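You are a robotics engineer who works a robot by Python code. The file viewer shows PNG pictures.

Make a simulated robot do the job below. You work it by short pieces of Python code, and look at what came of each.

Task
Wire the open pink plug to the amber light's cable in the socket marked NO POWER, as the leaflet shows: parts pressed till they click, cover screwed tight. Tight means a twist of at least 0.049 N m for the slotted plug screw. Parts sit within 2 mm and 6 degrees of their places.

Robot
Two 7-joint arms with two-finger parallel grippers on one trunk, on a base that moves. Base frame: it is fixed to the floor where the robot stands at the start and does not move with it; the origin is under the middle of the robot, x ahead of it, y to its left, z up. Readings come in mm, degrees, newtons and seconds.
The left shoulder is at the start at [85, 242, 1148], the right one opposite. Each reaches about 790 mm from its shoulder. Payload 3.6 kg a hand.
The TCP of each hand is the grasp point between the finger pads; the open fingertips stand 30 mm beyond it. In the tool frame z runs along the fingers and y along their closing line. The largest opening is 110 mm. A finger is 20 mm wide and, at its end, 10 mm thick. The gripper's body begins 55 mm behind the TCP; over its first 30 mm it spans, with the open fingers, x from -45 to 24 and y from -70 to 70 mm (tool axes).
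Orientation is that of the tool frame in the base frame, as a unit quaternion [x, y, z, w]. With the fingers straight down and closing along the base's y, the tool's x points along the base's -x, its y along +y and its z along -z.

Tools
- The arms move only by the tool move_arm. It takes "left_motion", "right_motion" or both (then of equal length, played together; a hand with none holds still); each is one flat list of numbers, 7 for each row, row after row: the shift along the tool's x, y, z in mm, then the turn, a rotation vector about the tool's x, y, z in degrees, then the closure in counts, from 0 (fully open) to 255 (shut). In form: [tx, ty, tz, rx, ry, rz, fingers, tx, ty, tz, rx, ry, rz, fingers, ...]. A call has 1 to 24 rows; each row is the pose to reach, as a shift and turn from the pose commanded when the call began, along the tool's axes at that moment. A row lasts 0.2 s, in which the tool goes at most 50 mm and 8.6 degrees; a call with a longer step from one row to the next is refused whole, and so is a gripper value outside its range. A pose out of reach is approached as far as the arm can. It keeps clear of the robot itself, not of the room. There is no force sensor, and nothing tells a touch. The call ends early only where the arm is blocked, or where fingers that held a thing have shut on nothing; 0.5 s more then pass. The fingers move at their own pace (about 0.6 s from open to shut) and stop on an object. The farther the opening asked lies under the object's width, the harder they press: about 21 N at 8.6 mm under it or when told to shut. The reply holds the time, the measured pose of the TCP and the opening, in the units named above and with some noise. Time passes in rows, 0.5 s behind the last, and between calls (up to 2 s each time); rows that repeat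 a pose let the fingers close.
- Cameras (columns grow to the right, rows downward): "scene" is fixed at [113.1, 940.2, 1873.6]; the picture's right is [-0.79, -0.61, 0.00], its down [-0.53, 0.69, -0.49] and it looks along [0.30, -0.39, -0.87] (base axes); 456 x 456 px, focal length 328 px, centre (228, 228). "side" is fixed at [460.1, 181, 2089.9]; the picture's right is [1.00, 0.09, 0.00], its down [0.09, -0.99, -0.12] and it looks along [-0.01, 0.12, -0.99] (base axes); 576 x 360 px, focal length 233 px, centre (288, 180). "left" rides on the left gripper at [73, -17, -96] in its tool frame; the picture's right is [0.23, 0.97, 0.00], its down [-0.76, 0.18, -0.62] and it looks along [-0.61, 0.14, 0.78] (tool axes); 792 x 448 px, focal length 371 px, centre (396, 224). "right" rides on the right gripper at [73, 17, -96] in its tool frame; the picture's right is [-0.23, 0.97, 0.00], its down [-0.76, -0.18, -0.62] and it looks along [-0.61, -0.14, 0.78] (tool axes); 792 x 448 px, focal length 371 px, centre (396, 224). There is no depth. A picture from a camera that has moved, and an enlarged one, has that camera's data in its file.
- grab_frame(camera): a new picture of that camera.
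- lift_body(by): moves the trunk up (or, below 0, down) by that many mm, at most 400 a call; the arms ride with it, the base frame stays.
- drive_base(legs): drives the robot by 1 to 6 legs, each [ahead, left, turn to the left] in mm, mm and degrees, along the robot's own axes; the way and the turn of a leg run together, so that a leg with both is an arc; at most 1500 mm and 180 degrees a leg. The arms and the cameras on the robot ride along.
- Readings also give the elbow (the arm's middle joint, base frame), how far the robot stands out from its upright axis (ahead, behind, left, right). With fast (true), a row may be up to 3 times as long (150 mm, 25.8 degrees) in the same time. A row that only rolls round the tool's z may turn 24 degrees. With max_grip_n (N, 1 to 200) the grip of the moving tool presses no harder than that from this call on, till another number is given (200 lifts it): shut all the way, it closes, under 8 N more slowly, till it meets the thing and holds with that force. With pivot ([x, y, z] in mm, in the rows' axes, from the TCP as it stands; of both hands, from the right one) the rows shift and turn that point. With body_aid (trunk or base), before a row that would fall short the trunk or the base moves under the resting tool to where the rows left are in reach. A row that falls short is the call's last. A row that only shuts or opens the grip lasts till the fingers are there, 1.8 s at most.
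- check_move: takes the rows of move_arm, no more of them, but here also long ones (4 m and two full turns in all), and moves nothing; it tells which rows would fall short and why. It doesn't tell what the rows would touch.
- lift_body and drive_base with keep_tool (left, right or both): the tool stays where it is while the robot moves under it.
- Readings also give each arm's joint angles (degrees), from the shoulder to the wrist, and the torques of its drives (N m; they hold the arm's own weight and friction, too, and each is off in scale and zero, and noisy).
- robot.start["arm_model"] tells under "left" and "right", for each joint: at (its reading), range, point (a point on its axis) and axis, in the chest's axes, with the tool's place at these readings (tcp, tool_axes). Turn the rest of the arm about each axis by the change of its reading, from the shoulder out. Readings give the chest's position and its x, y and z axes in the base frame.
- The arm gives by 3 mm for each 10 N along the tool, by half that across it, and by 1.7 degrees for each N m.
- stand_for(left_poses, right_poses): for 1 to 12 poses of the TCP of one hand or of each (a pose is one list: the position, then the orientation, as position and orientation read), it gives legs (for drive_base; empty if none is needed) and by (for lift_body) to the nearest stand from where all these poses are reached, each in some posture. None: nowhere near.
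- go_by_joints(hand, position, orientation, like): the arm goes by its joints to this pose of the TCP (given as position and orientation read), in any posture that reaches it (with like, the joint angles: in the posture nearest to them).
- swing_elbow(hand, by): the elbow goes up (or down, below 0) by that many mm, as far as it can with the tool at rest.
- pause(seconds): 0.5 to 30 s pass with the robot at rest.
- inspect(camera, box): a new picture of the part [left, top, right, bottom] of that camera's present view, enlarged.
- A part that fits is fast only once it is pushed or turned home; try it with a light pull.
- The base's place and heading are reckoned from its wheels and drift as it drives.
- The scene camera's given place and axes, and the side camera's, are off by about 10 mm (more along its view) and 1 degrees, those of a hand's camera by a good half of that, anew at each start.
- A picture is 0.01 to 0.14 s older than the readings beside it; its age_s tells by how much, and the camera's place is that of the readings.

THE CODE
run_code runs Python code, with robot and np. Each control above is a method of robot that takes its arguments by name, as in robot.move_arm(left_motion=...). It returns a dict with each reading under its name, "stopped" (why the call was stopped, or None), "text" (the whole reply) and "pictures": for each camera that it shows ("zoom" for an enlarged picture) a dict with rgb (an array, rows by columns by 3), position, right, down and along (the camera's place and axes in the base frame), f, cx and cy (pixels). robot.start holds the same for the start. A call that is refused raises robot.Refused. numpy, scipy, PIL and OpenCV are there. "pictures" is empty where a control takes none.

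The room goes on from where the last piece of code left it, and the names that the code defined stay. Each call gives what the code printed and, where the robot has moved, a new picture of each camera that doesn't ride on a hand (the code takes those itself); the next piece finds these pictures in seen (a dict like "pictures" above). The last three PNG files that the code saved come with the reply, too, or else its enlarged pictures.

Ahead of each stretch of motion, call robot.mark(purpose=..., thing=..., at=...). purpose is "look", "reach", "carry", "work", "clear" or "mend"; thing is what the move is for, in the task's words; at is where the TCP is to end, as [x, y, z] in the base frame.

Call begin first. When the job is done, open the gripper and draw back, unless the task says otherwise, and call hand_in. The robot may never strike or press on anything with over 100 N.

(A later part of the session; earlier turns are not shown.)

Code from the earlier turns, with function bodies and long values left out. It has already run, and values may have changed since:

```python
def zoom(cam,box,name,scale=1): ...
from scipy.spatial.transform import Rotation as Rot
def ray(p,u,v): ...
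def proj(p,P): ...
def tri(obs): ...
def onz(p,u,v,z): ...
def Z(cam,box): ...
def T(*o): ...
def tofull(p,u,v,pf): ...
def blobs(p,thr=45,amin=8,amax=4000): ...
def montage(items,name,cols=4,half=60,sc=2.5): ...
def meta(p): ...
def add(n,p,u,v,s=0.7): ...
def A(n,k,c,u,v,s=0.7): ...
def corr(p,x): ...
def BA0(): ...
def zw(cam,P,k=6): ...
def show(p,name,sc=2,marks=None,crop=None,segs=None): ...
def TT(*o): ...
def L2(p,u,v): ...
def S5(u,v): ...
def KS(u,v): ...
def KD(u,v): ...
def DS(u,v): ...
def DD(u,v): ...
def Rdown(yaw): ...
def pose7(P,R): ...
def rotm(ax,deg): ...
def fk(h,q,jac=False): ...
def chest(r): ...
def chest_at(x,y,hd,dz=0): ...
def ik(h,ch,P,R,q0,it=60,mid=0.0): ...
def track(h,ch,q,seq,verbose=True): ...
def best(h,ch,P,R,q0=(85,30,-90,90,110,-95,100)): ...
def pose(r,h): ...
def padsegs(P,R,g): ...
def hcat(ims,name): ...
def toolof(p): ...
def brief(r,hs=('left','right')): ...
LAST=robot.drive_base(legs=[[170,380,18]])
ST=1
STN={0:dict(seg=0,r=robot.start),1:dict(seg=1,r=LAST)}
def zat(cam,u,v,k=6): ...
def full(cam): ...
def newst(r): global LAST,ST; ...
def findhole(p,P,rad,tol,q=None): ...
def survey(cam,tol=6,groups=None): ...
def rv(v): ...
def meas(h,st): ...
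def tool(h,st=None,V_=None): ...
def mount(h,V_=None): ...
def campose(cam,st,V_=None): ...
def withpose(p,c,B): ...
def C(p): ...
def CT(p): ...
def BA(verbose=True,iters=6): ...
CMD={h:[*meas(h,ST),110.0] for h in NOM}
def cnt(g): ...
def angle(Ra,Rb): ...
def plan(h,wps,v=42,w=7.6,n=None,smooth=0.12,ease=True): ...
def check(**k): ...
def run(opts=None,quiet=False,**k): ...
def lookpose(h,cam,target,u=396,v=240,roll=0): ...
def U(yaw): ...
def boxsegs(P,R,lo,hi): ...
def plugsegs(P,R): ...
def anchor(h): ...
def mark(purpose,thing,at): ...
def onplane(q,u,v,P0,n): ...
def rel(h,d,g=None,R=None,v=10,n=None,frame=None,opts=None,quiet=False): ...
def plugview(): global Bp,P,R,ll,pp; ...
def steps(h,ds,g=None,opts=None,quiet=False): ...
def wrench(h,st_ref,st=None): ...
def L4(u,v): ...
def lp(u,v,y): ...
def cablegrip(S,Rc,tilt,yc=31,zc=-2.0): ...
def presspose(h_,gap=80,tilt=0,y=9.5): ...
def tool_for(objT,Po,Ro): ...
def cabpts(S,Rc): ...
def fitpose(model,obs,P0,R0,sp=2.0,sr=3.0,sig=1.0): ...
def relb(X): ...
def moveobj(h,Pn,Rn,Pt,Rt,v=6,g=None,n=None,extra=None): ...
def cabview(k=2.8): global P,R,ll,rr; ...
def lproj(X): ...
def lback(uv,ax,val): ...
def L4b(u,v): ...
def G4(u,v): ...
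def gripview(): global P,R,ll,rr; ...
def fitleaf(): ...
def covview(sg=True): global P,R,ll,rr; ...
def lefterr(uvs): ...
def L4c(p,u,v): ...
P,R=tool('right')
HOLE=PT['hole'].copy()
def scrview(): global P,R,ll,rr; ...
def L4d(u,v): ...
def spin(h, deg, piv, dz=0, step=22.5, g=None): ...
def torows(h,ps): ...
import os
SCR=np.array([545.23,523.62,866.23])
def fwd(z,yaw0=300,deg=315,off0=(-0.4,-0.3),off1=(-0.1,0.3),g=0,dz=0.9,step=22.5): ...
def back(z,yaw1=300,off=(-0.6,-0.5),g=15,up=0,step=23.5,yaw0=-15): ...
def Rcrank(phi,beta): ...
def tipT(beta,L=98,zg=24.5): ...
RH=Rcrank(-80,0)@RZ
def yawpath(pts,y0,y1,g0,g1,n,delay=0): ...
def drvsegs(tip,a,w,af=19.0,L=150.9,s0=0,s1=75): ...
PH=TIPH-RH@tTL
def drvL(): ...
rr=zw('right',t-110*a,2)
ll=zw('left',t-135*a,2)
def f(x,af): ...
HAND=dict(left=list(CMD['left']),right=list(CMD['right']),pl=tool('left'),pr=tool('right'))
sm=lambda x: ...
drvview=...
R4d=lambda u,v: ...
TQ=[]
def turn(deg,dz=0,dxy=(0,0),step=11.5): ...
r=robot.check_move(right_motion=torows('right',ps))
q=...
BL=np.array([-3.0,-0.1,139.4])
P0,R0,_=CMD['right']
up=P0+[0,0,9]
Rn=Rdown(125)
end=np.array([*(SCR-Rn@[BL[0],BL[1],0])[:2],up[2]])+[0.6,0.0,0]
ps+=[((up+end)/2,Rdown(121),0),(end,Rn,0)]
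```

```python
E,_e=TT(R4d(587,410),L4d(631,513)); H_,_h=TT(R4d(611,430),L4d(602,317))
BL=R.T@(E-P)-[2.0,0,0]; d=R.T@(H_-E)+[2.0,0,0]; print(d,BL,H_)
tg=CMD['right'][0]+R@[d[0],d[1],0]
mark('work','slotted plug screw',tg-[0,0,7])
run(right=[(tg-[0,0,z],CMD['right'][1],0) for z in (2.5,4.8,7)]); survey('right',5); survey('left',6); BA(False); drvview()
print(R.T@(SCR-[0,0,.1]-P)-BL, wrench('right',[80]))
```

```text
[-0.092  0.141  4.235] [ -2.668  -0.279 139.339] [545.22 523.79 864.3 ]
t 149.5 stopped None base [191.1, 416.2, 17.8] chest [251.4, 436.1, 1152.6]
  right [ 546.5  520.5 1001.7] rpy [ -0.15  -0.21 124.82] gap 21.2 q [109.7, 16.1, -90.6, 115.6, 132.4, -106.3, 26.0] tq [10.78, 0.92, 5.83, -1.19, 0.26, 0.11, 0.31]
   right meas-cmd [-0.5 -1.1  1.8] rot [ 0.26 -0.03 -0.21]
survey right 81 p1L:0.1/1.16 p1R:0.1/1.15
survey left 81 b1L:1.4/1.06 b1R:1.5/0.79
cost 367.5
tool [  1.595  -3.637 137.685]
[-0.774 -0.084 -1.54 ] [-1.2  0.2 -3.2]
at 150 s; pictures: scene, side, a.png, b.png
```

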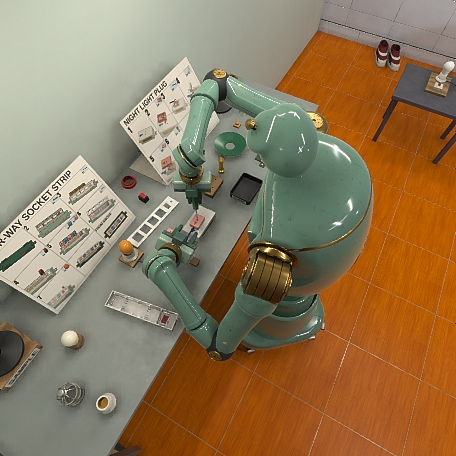

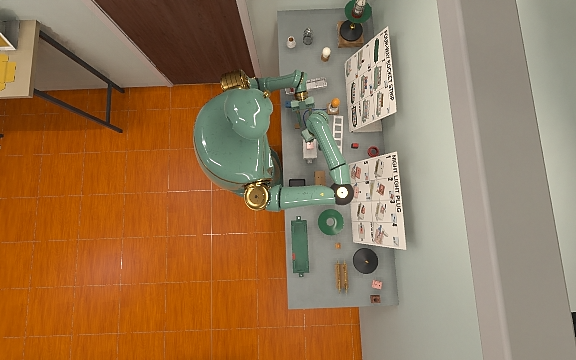

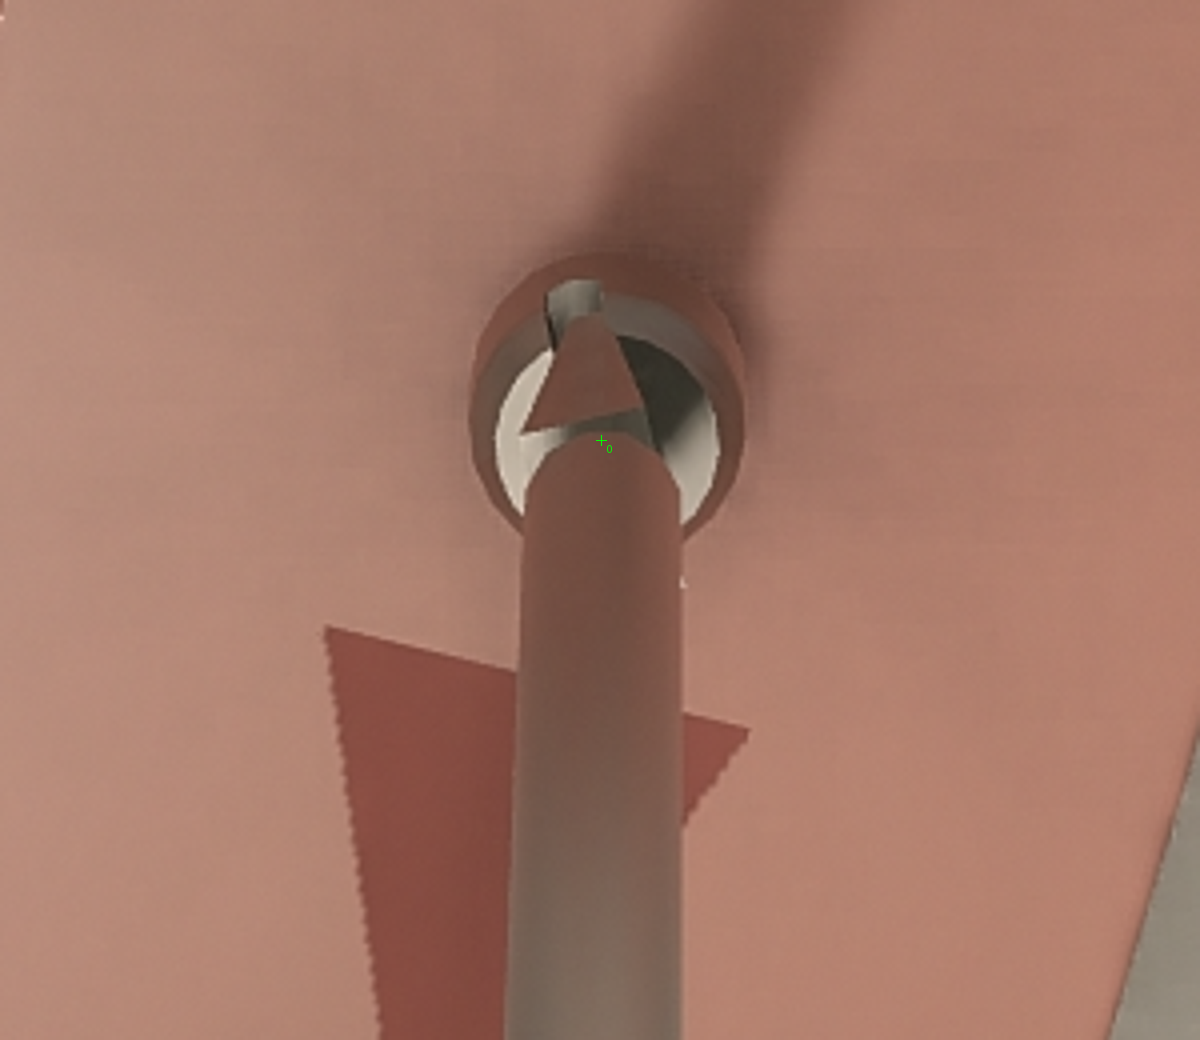

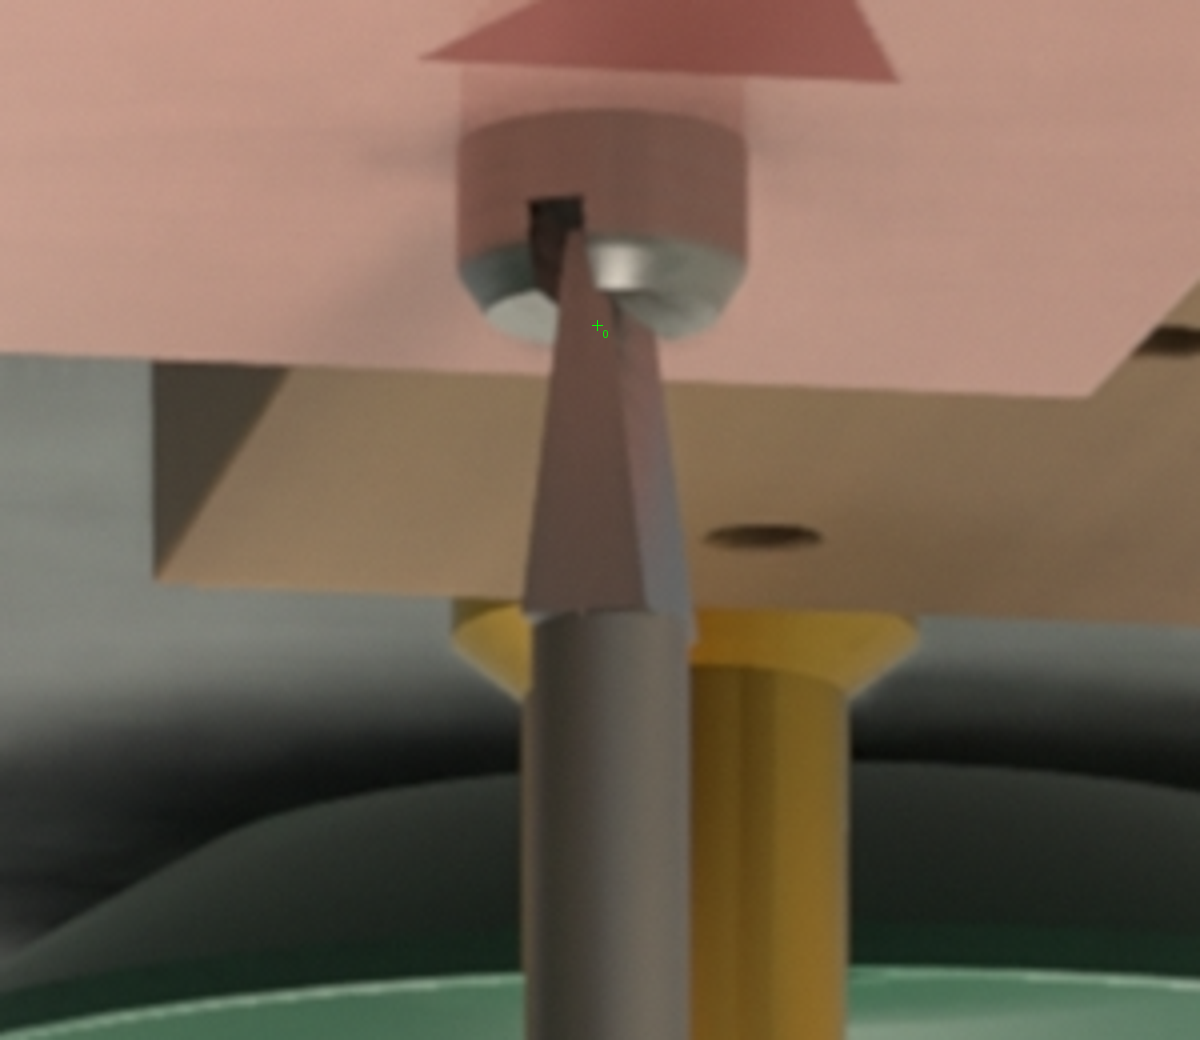

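```python
def turn(deg,dz=0,dxy=(0,0),step=8.4,opts=None,pre=False):
    ps=spin('right',deg,[BL[0],BL[1],0],0,step=step)
    if pre: ps=[tuple(CMD['right'])]+ps
    ps=[(p+[dxy[0],dxy[1],-dz],R_,g) for p,R_,g in ps]
    mark('work','slotted plug screw',ps[-1][0])
    run(right=ps,opts=opts); survey('right',5); survey('left',6); BA(False); drvview()
    TQ.append((ST,LAST['right_joint torques'][6]))
    print(R.T@(SCR-[0,0,.1]-P)-BL, wrench('right',[80]),TQ)
    hz=zat('right',415,190,2.2); q=dict(hz); q['rgb']=np.clip(255*(np.asarray(hz['rgb'])/255.)**0.7,0,255)
    show(q,'c.png',2,crop=(200,0,500,448),segs=drvsegs(P+R@[0,0,141],R[:,2],R[:,0]))
turn(33,1.5,(R@[-0.6,0,0])[:2],opts=dict(max_grip_n=10),pre=True)
```

```text
t 150.9 stopped None base [191.1, 416.2, 17.8] chest [251.0, 436.0, 1152.6]
  right [ 544.1  520.9 1001.5] rpy [-0.41 -0.07 92.11] gap 21.3 q [116.3, 15.2, -97.0, 115.7, 132.0, -97.3, 53.9] tq [10.19, 0.56, 5.28, -1.34, 0.23, 0.34, 0.38]
   right meas-cmd [-1.1  0.4  2.4] rot [ 0.13 -0.35  0.15]
survey right 82 b2N:0.9/1.13
survey left 82 b1L:1.3/1.06 b1R:1.4/0.80
cost 372.8
tool [ -1.18   -2.321 136.507]
[ 0.573 -0.158 -2.723] [-1.6  1.9 -5.9] [(75, 0.31), (76, 0.39), (77, 0.38), (78, 0.37), (79, 0.34), (82, 0.38)]
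at 151 s; pictures: scene, side, a.png, b.png, c.png
```

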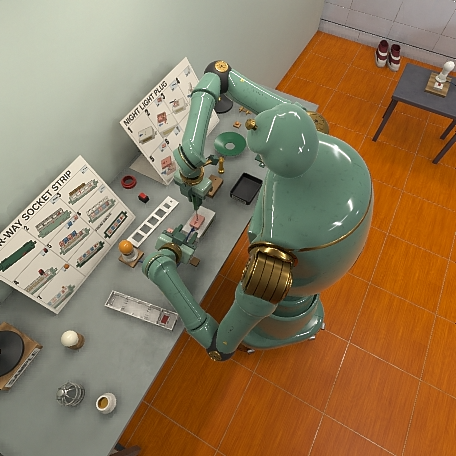

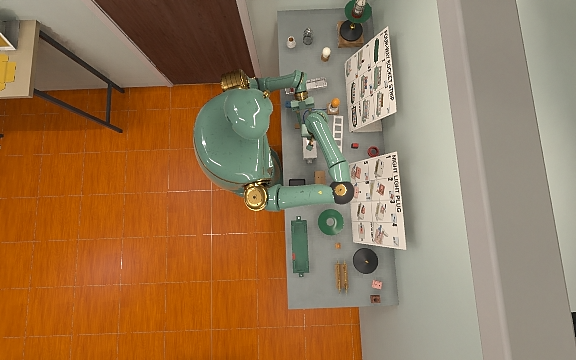

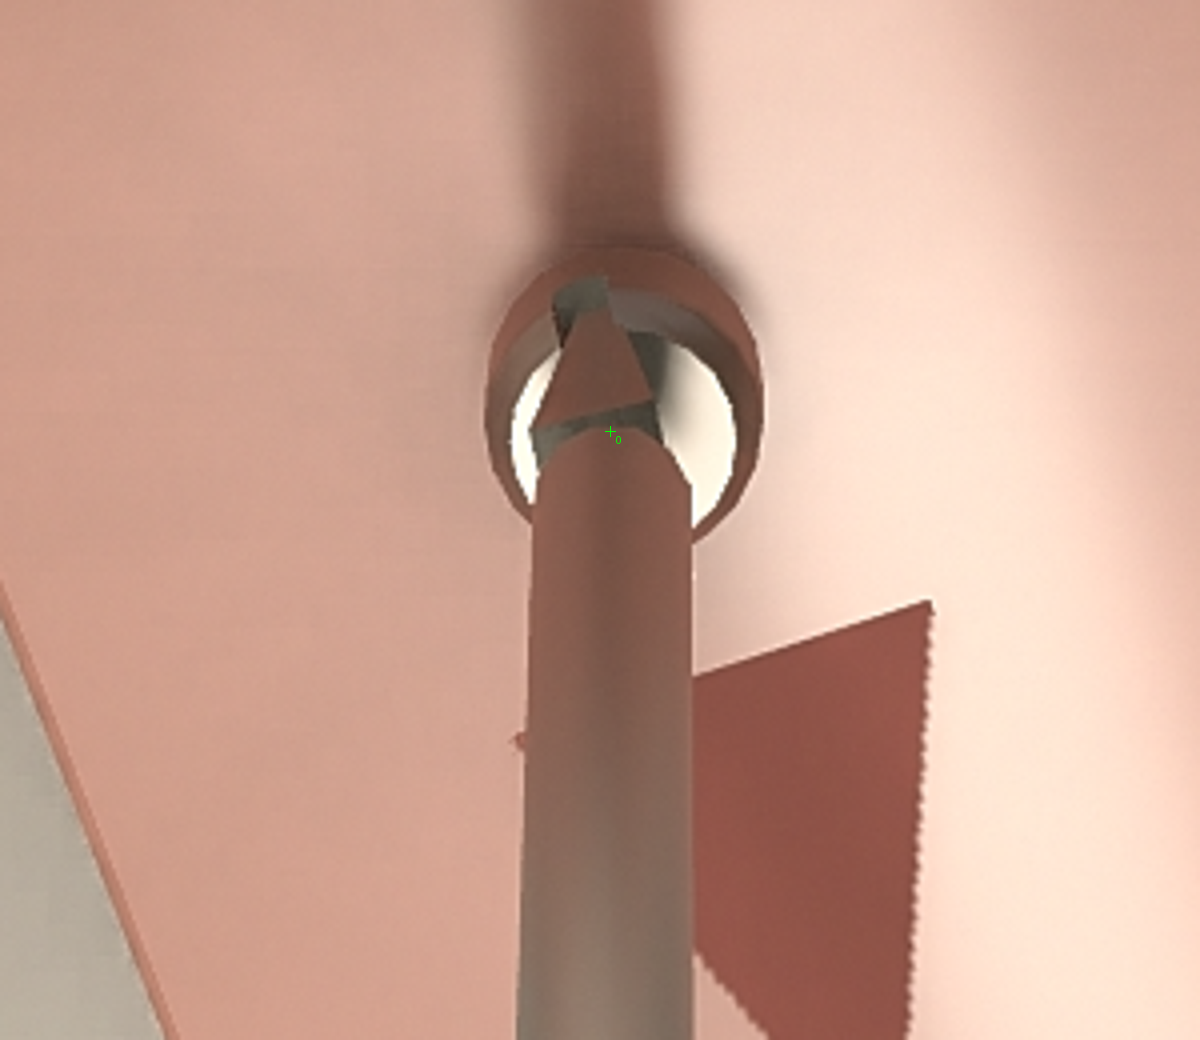

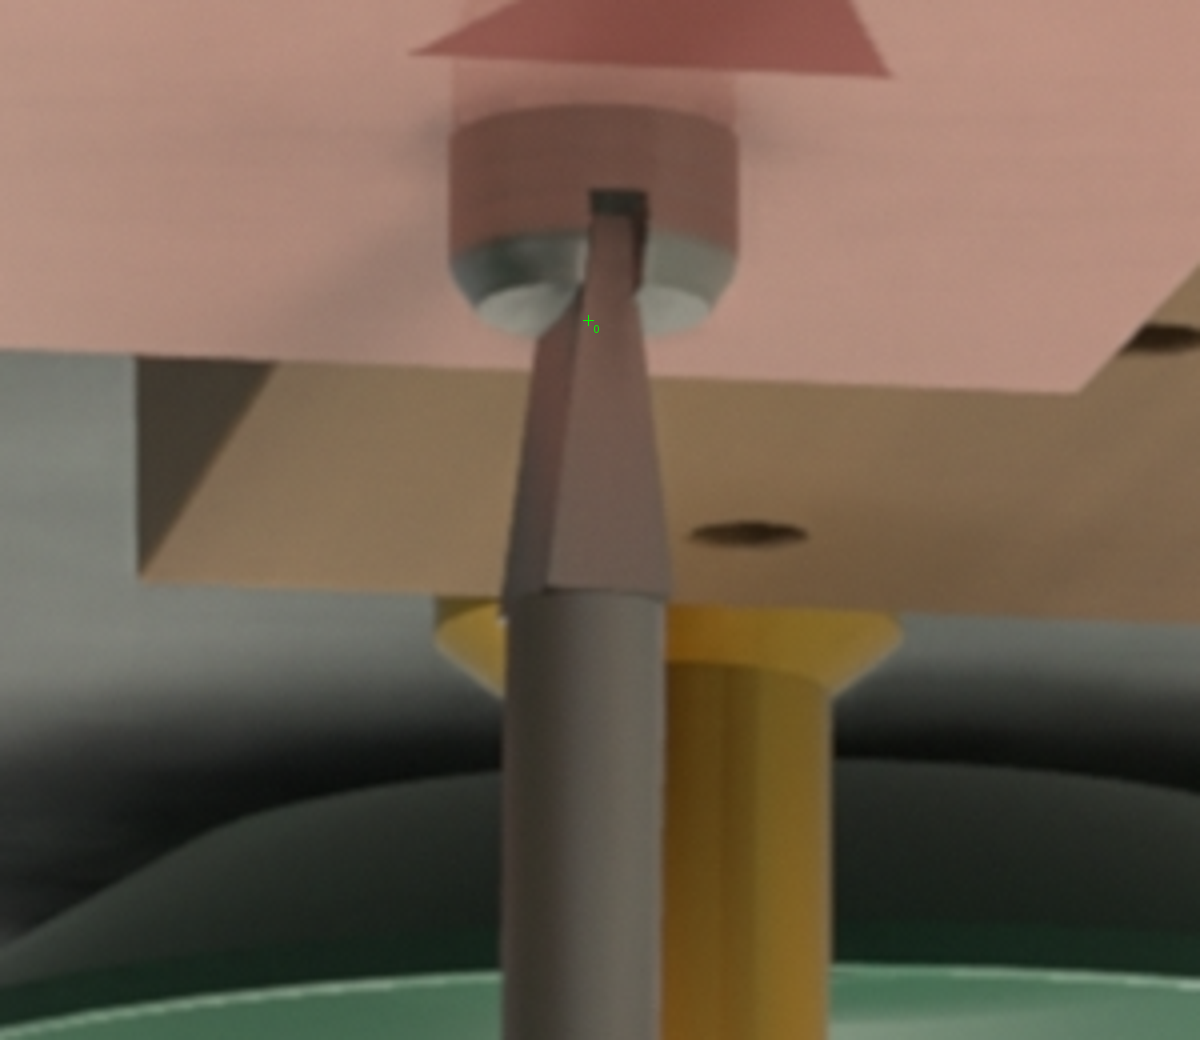

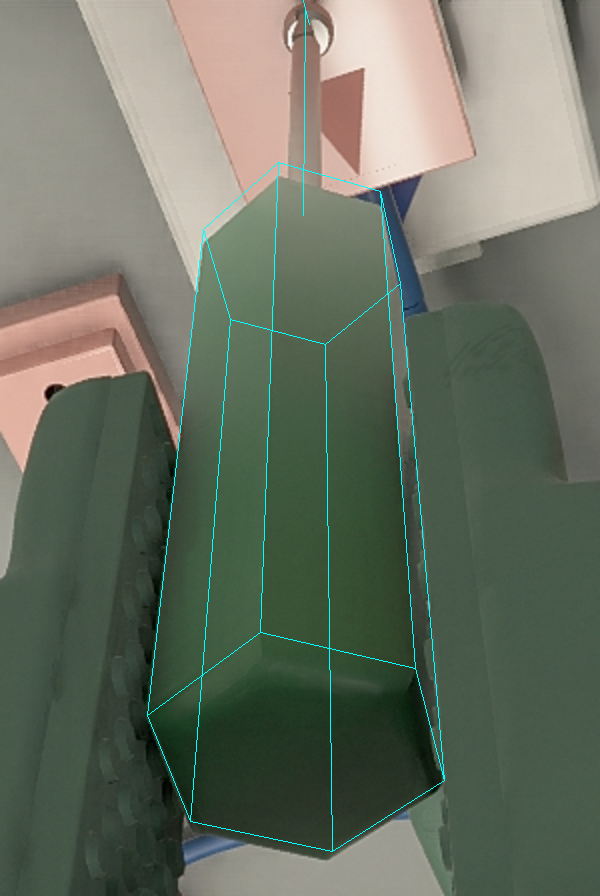

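```python
KEEP={ST:(rr,ll)}
turn(41,0.2); KEEP[ST]=(rr,ll)
```

```text
t 152.4 stopped None base [191.1, 416.2, 17.8] chest [252.7, 436.2, 1151.2]
  right [ 543.1  522.9 1000.4] rpy [-0.25 -0.26 51.54] gap 21.3 q [124.0, 13.6, -104.0, 115.6, 133.2, -87.4, 88.6] tq [10.04, 0.94, 4.61, -1.64, 0.13, 0.15, 0.53]
   right meas-cmd [-0.7  0.8  2.7] rot [ 0.07 -0.32  0.56]
survey right 83 b1L:1.8/1.15 b1R:1.9/1.14 b2F:0.9/1.14 b2N:0.9/1.16 blkF:1.9/1.16
survey left 83 b1L:1.1/0.88 b1R:1.1/1.04
cost 382.8
tool [ -2.184  -1.865 136.676]
[ 0.267  0.137 -2.554] [-0.3  1.4 -7.2] [(75, 0.31), (76, 0.39), (77, 0.38), (78, 0.37), (79, 0.34), (82, 0.38), (83, 0.53)]
at 152 s; pictures: scene, side, a.png, b.png, c.png
```

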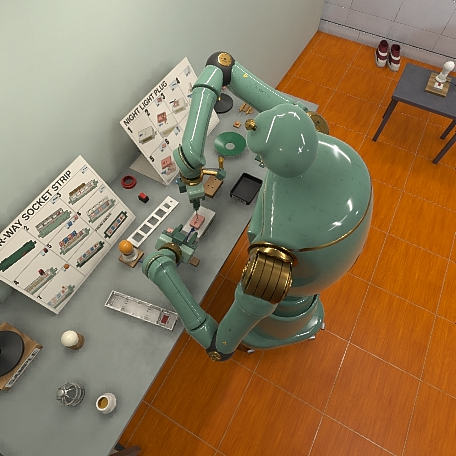

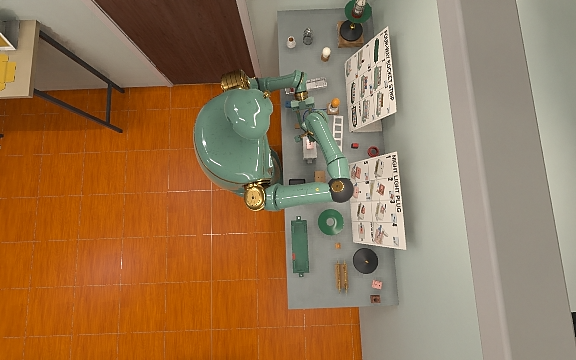

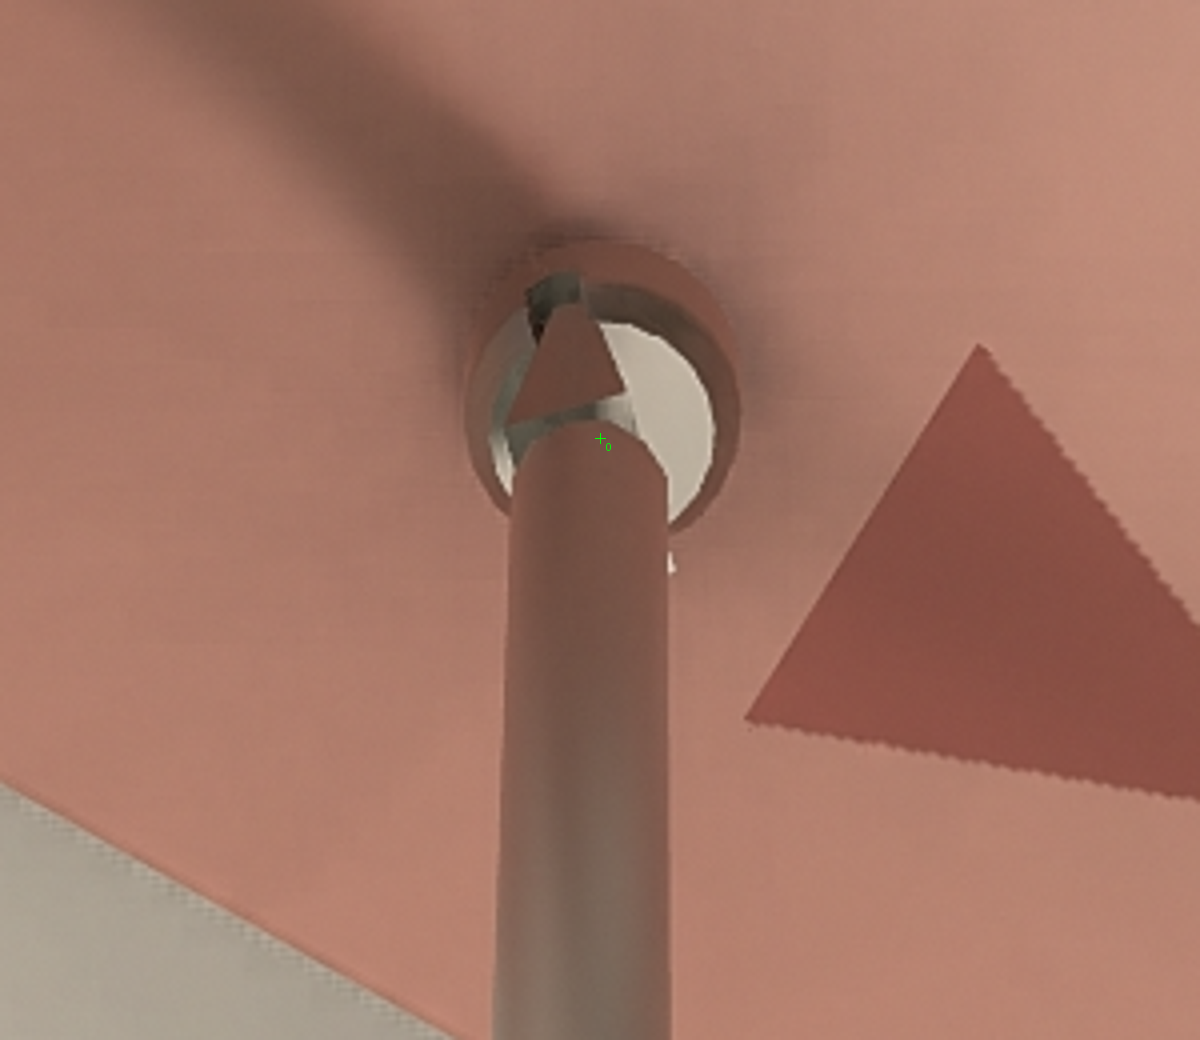

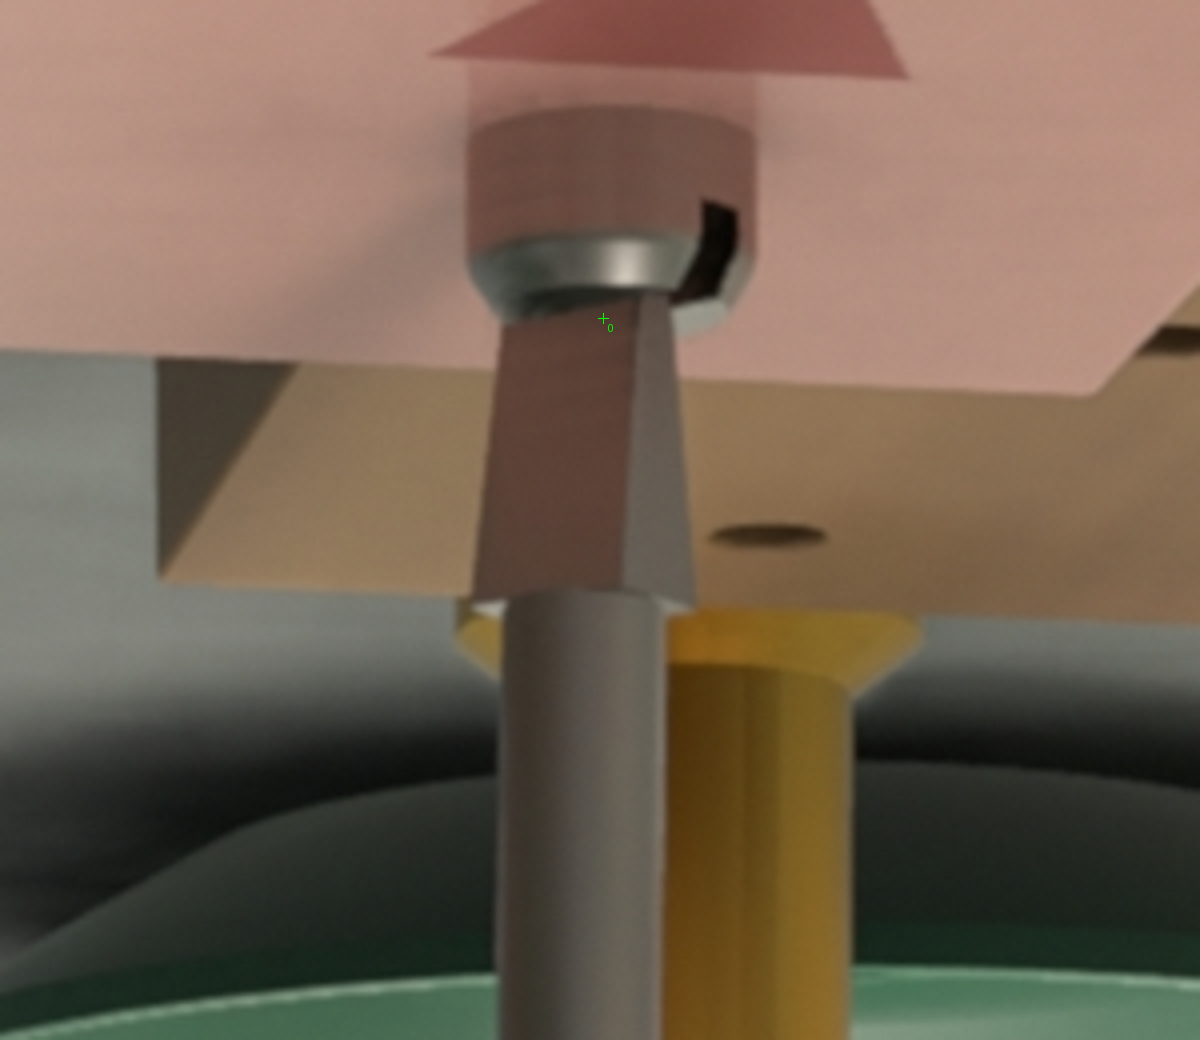

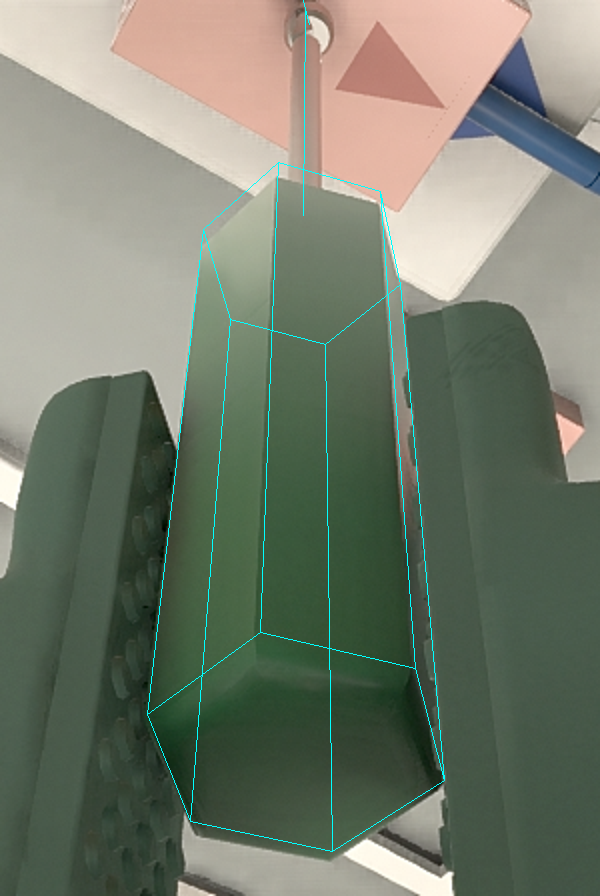

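```python
vals=[]
for i in range(4):
    r=robot.pause(seconds=0.5); newst(r); vals.append((r['right_joint torques'][6],r['right_joint angles'][6]))
print(vals, r['clock'] if 'clock' in r else '')
survey('right',5); survey('left',6); BA(False); drvview(); os.remove('c.png')
```

```text
[(0.54, 88.7), (0.5, 88.7), (0.45, 88.7), (0.43, 88.7)] 154.4
survey right 87 b1L:1.9/1.15 b1R:1.9/1.14 b2F:1.2/1.15 b2N:1.2/1.18 blkF:1.9/1.17
survey left 87 b1L:1.1/0.86 b1R:1.1/1.00
cost 391.7
tool [ -2.3    -1.868 136.738]
at 154 s; pictures: scene, side, a.png, b.png
```

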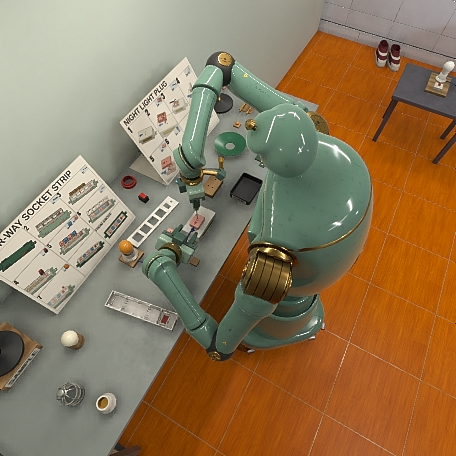

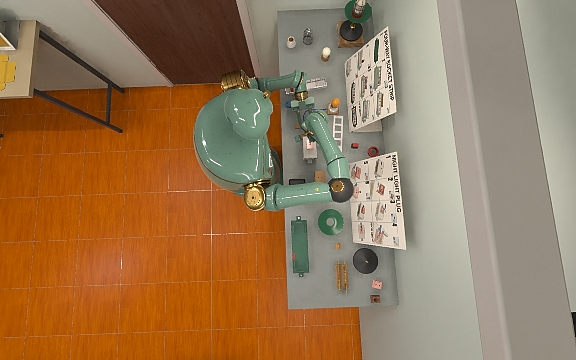

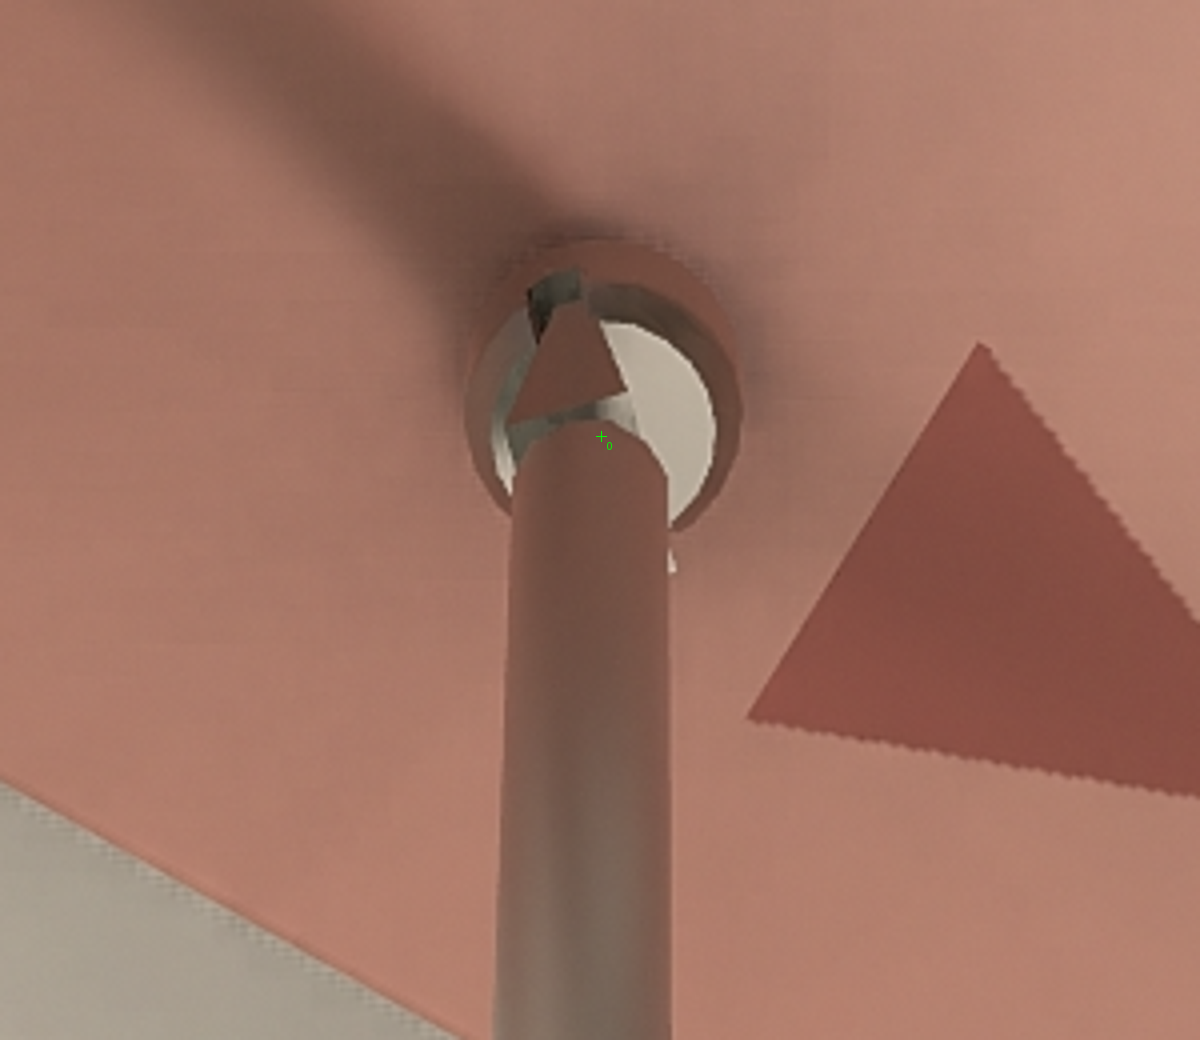

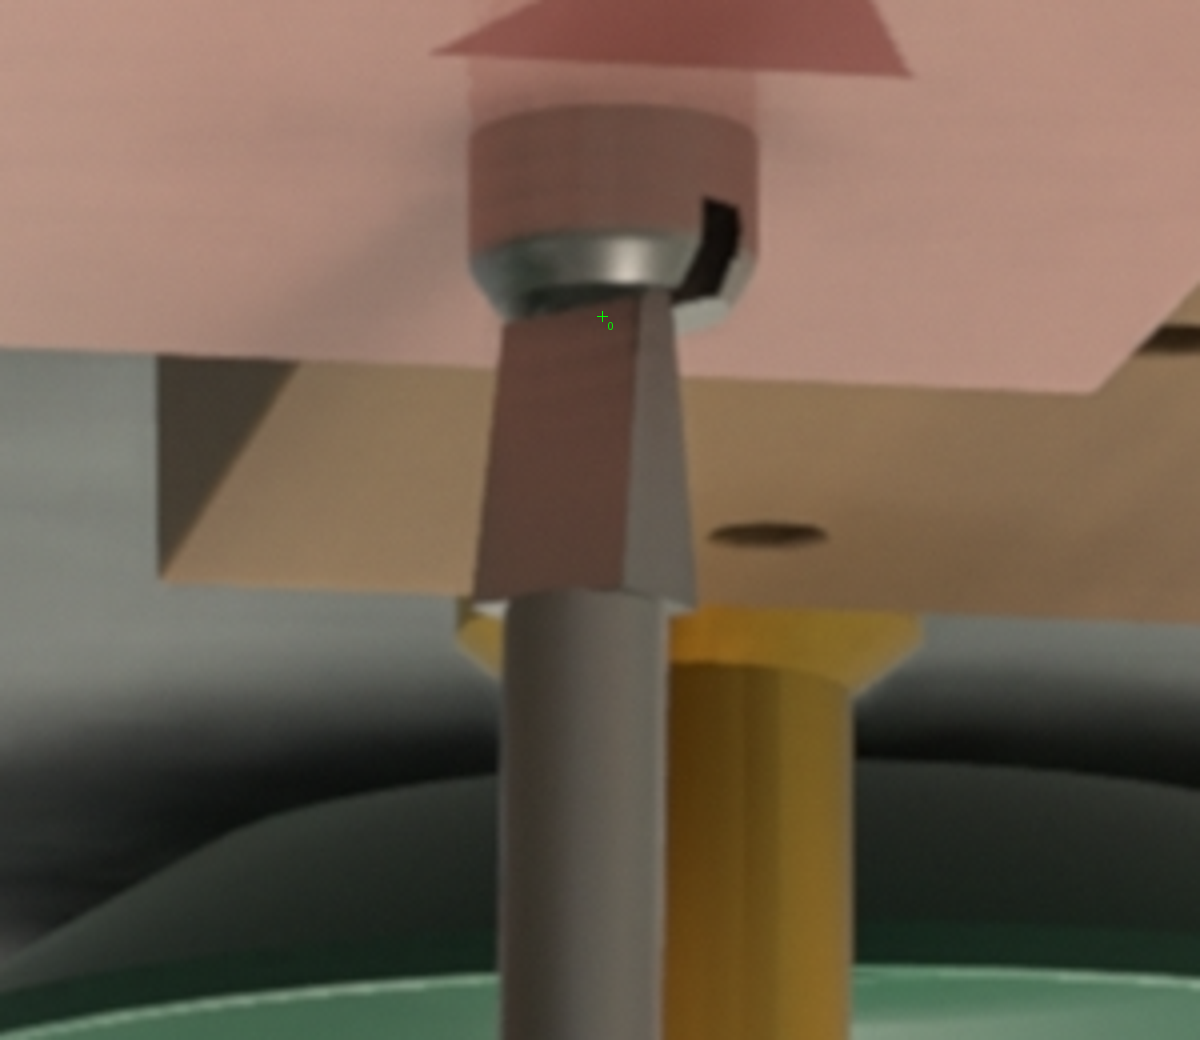

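```python
for i in range(6):
    r=robot.pause(seconds=0.5); newst(r); vals.append((r['right_joint torques'][6],r['right_joint angles'][6]))
print(vals); v=np.array([0.53]+[x[0] for x in vals]); print(v.mean(),v.std(ddof=1))
b=np.array([(s,STN[s]['r']['right_joint torques'][6],STN[s]['r']['right_joint angles'][6],STN[s]['r']['right_joint angles'][6]-STN[s-1]['r']['right_joint angles'][6],meas('right',s)[1][2,2]) for s in range(2,83) if s in STN and s-1 in STN])
b=b[b[:,4]<-0.995]; print(len(b),b[:,1].mean(),b[:,1].std(ddof=1))
for nm,m in (('pos',b[:,3]>2),('neg',b[:,3]<-2),('still',abs(b[:,3])<=2)): print(nm,m.sum(),b[m,1].mean().round(3),b[m,1].std(ddof=1).round(3))
print(b[np.argsort(b[:,2])][:,1:3].T.round(2))
```

```text
[(0.54, 88.7), (0.5, 88.7), (0.45, 88.7), (0.43, 88.7), (0.45, 88.8), (0.36, 88.8), (0.47, 88.8), (0.44, 88.8), (0.42, 88.8), (0.38, 88.8)]
0.4518181818181818 0.05635923736499313
59 0.3666101694915254 0.04163098023693435
pos 15 0.374 0.033
neg 12 0.368 0.065
still 32 0.362 0.034
[[   0.41    0.38    0.27    0.32    0.31    0.35    0.36    0.4     0.31    0.29    0.41    0.41    0.37    0.34    0.43    0.38    0.31    0.31
     0.45    0.33    0.44    0.31    0.44    0.36    0.32    0.36    0.33    0.38    0.41    0.4     0.38    0.35    0.31    0.39    0.33    0.35
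     0.38    0.38    0.36    0.44    0.34    0.34    0.34    0.34    0.4     0.35    0.37    0.37    0.34    0.42    0.39    0.39    0.39    0.38
     0.42    0.43    0.37    0.35    0.34]
 [-135.9  -135.4  -134.5  -108.8  -108.8  -108.4  -108.2  -107.2  -106.6   -32.2    16.4    23.7    23.8    23.9    24.     25.     26.     26.
    27.1    29.9    33.3    35.2    35.2    36.4    53.     53.4    53.4    53.5    53.6    53.8    53.9    54.5    71.8   105.2   107.2   126.4
   126.6   130.6   130.6   130.8   130.9   130.9   139.1   139.2   139.2   139.2   139.2   139.3   139.4   139.4   139.5   139.5   139.6   148.2
   157.3   157.5   159.9   162.5   172.6 ]]
at 157 s; pictures: scene, side
```

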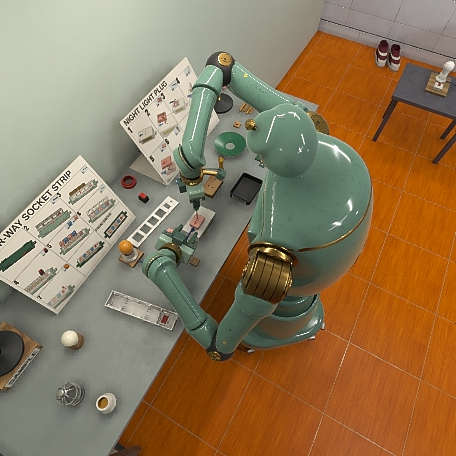

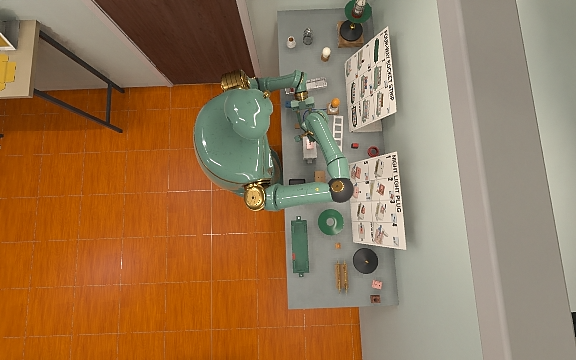

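```python
lfin=zw('left',HOLE+[0,0,-8],4.5); show(lfin,'c.png',2)
P0,R0,_=CMD['right']; Pl0,Rl0,_=CMD['left']
Rb=Rdown(7.5)@rotm(np.array([0,1.,0]),1.15); Pb=HAND['right'][0]-(HAND['right'][0]-HAND['pr'][0])
Plb,Rlb=HAND['pl'][0]*0+PH,RH
print(Pb,Plb,Rb@BL, HAND['left'][0],HAND['pl'][0],Pl0-tool('left')[0])
Plb=HAND['pl'][0]   # the left command frame was anchored on this reading, so this is the same commanded pose as before
n=9; pr=[(P0+[0,0,4],R0,0),(P0+[0,0,12],R0,0)]; w=Rot.from_matrix(Rb@R0.T).as_rotvec(); a=P0+[0,0,12]
for i in range(1,n+1): pr.append((a+(Pb-a)*[sm(i/n),sm(i/n),min(1,i/3.5)],Rot.from_rotvec(w*sm(i/n)).as_matrix()@R0,0))
w=Rot.from_matrix(Rlb@Rl0.T).as_rotvec(); pl=[(Pl0+(Plb-Pl0)*sm((i-1)/8),Rot.from_rotvec(w*sm((i-1)/8)).as_matrix()@Rl0,44) for i in range(1,n+3)]
if check(left=pl,right=pr):
    mark('carry','screwdriver',Pb)
    run(left=pl,right=pr,opts=dict(max_grip_n=200)); survey('right',5); BA(False)
    P,R=tool('right'); rz=zat('right',415,190,2.2); q=dict(rz); q['rgb']=np.clip(255*(np.asarray(rz['rgb'])/255.)**0.7,0,255); show(q,'a.png',2)
    rr=zw('right',HOLE,5); show(rr,'b.png',2)
```

```text
[ 550.681  595.75  1034.277] [544.999 618.373 983.782] [  -0.092   -0.293 -139.364] [544.999 618.373 983.782] [545.981 617.075 986.296] [0.264 1.184 0.446]
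check: 11 rows every row is in reach
t 159.9 stopped None base [191.1, 416.2, 17.8] chest [252.8, 436.2, 1151.5]
  left [546.2 616.8 986.5] rpy [ -6.35 -89.71 -73.73] gap 43.9 q [22.1, 15.8, -6.5, 113.2, 138.3, -102.5, -26.1] tq [8.55, 1.53, 2.39, 4.81, 0.72, 0.82, 0.05]
  right [ 549.8  596.  1036.1] rpy [0.08 1.26 7.68] gap 20.9 q [133.6, 0.0, -109.9, 96.6, 147.9, -82.3, 118.0] tq [10.96, 4.21, 5.41, -3.81, -0.05, 0.07, 0.32]
   left meas-cmd [ 0.2 -0.3 -0.4] rot [ 0.32  0.13 -0.07]
   right meas-cmd [-0.7 -0.5  1.1] rot [0.11 0.14 0.14]
survey right 94 b1L:0.1/1.13 b1R:0.1/1.13 p1L:0.3/1.15 blkN:0.1/1.20 blkF:0.1/1.24
cost 393.0
at 160 s; pictures: scene, side, c.png, a.png, b.png
```

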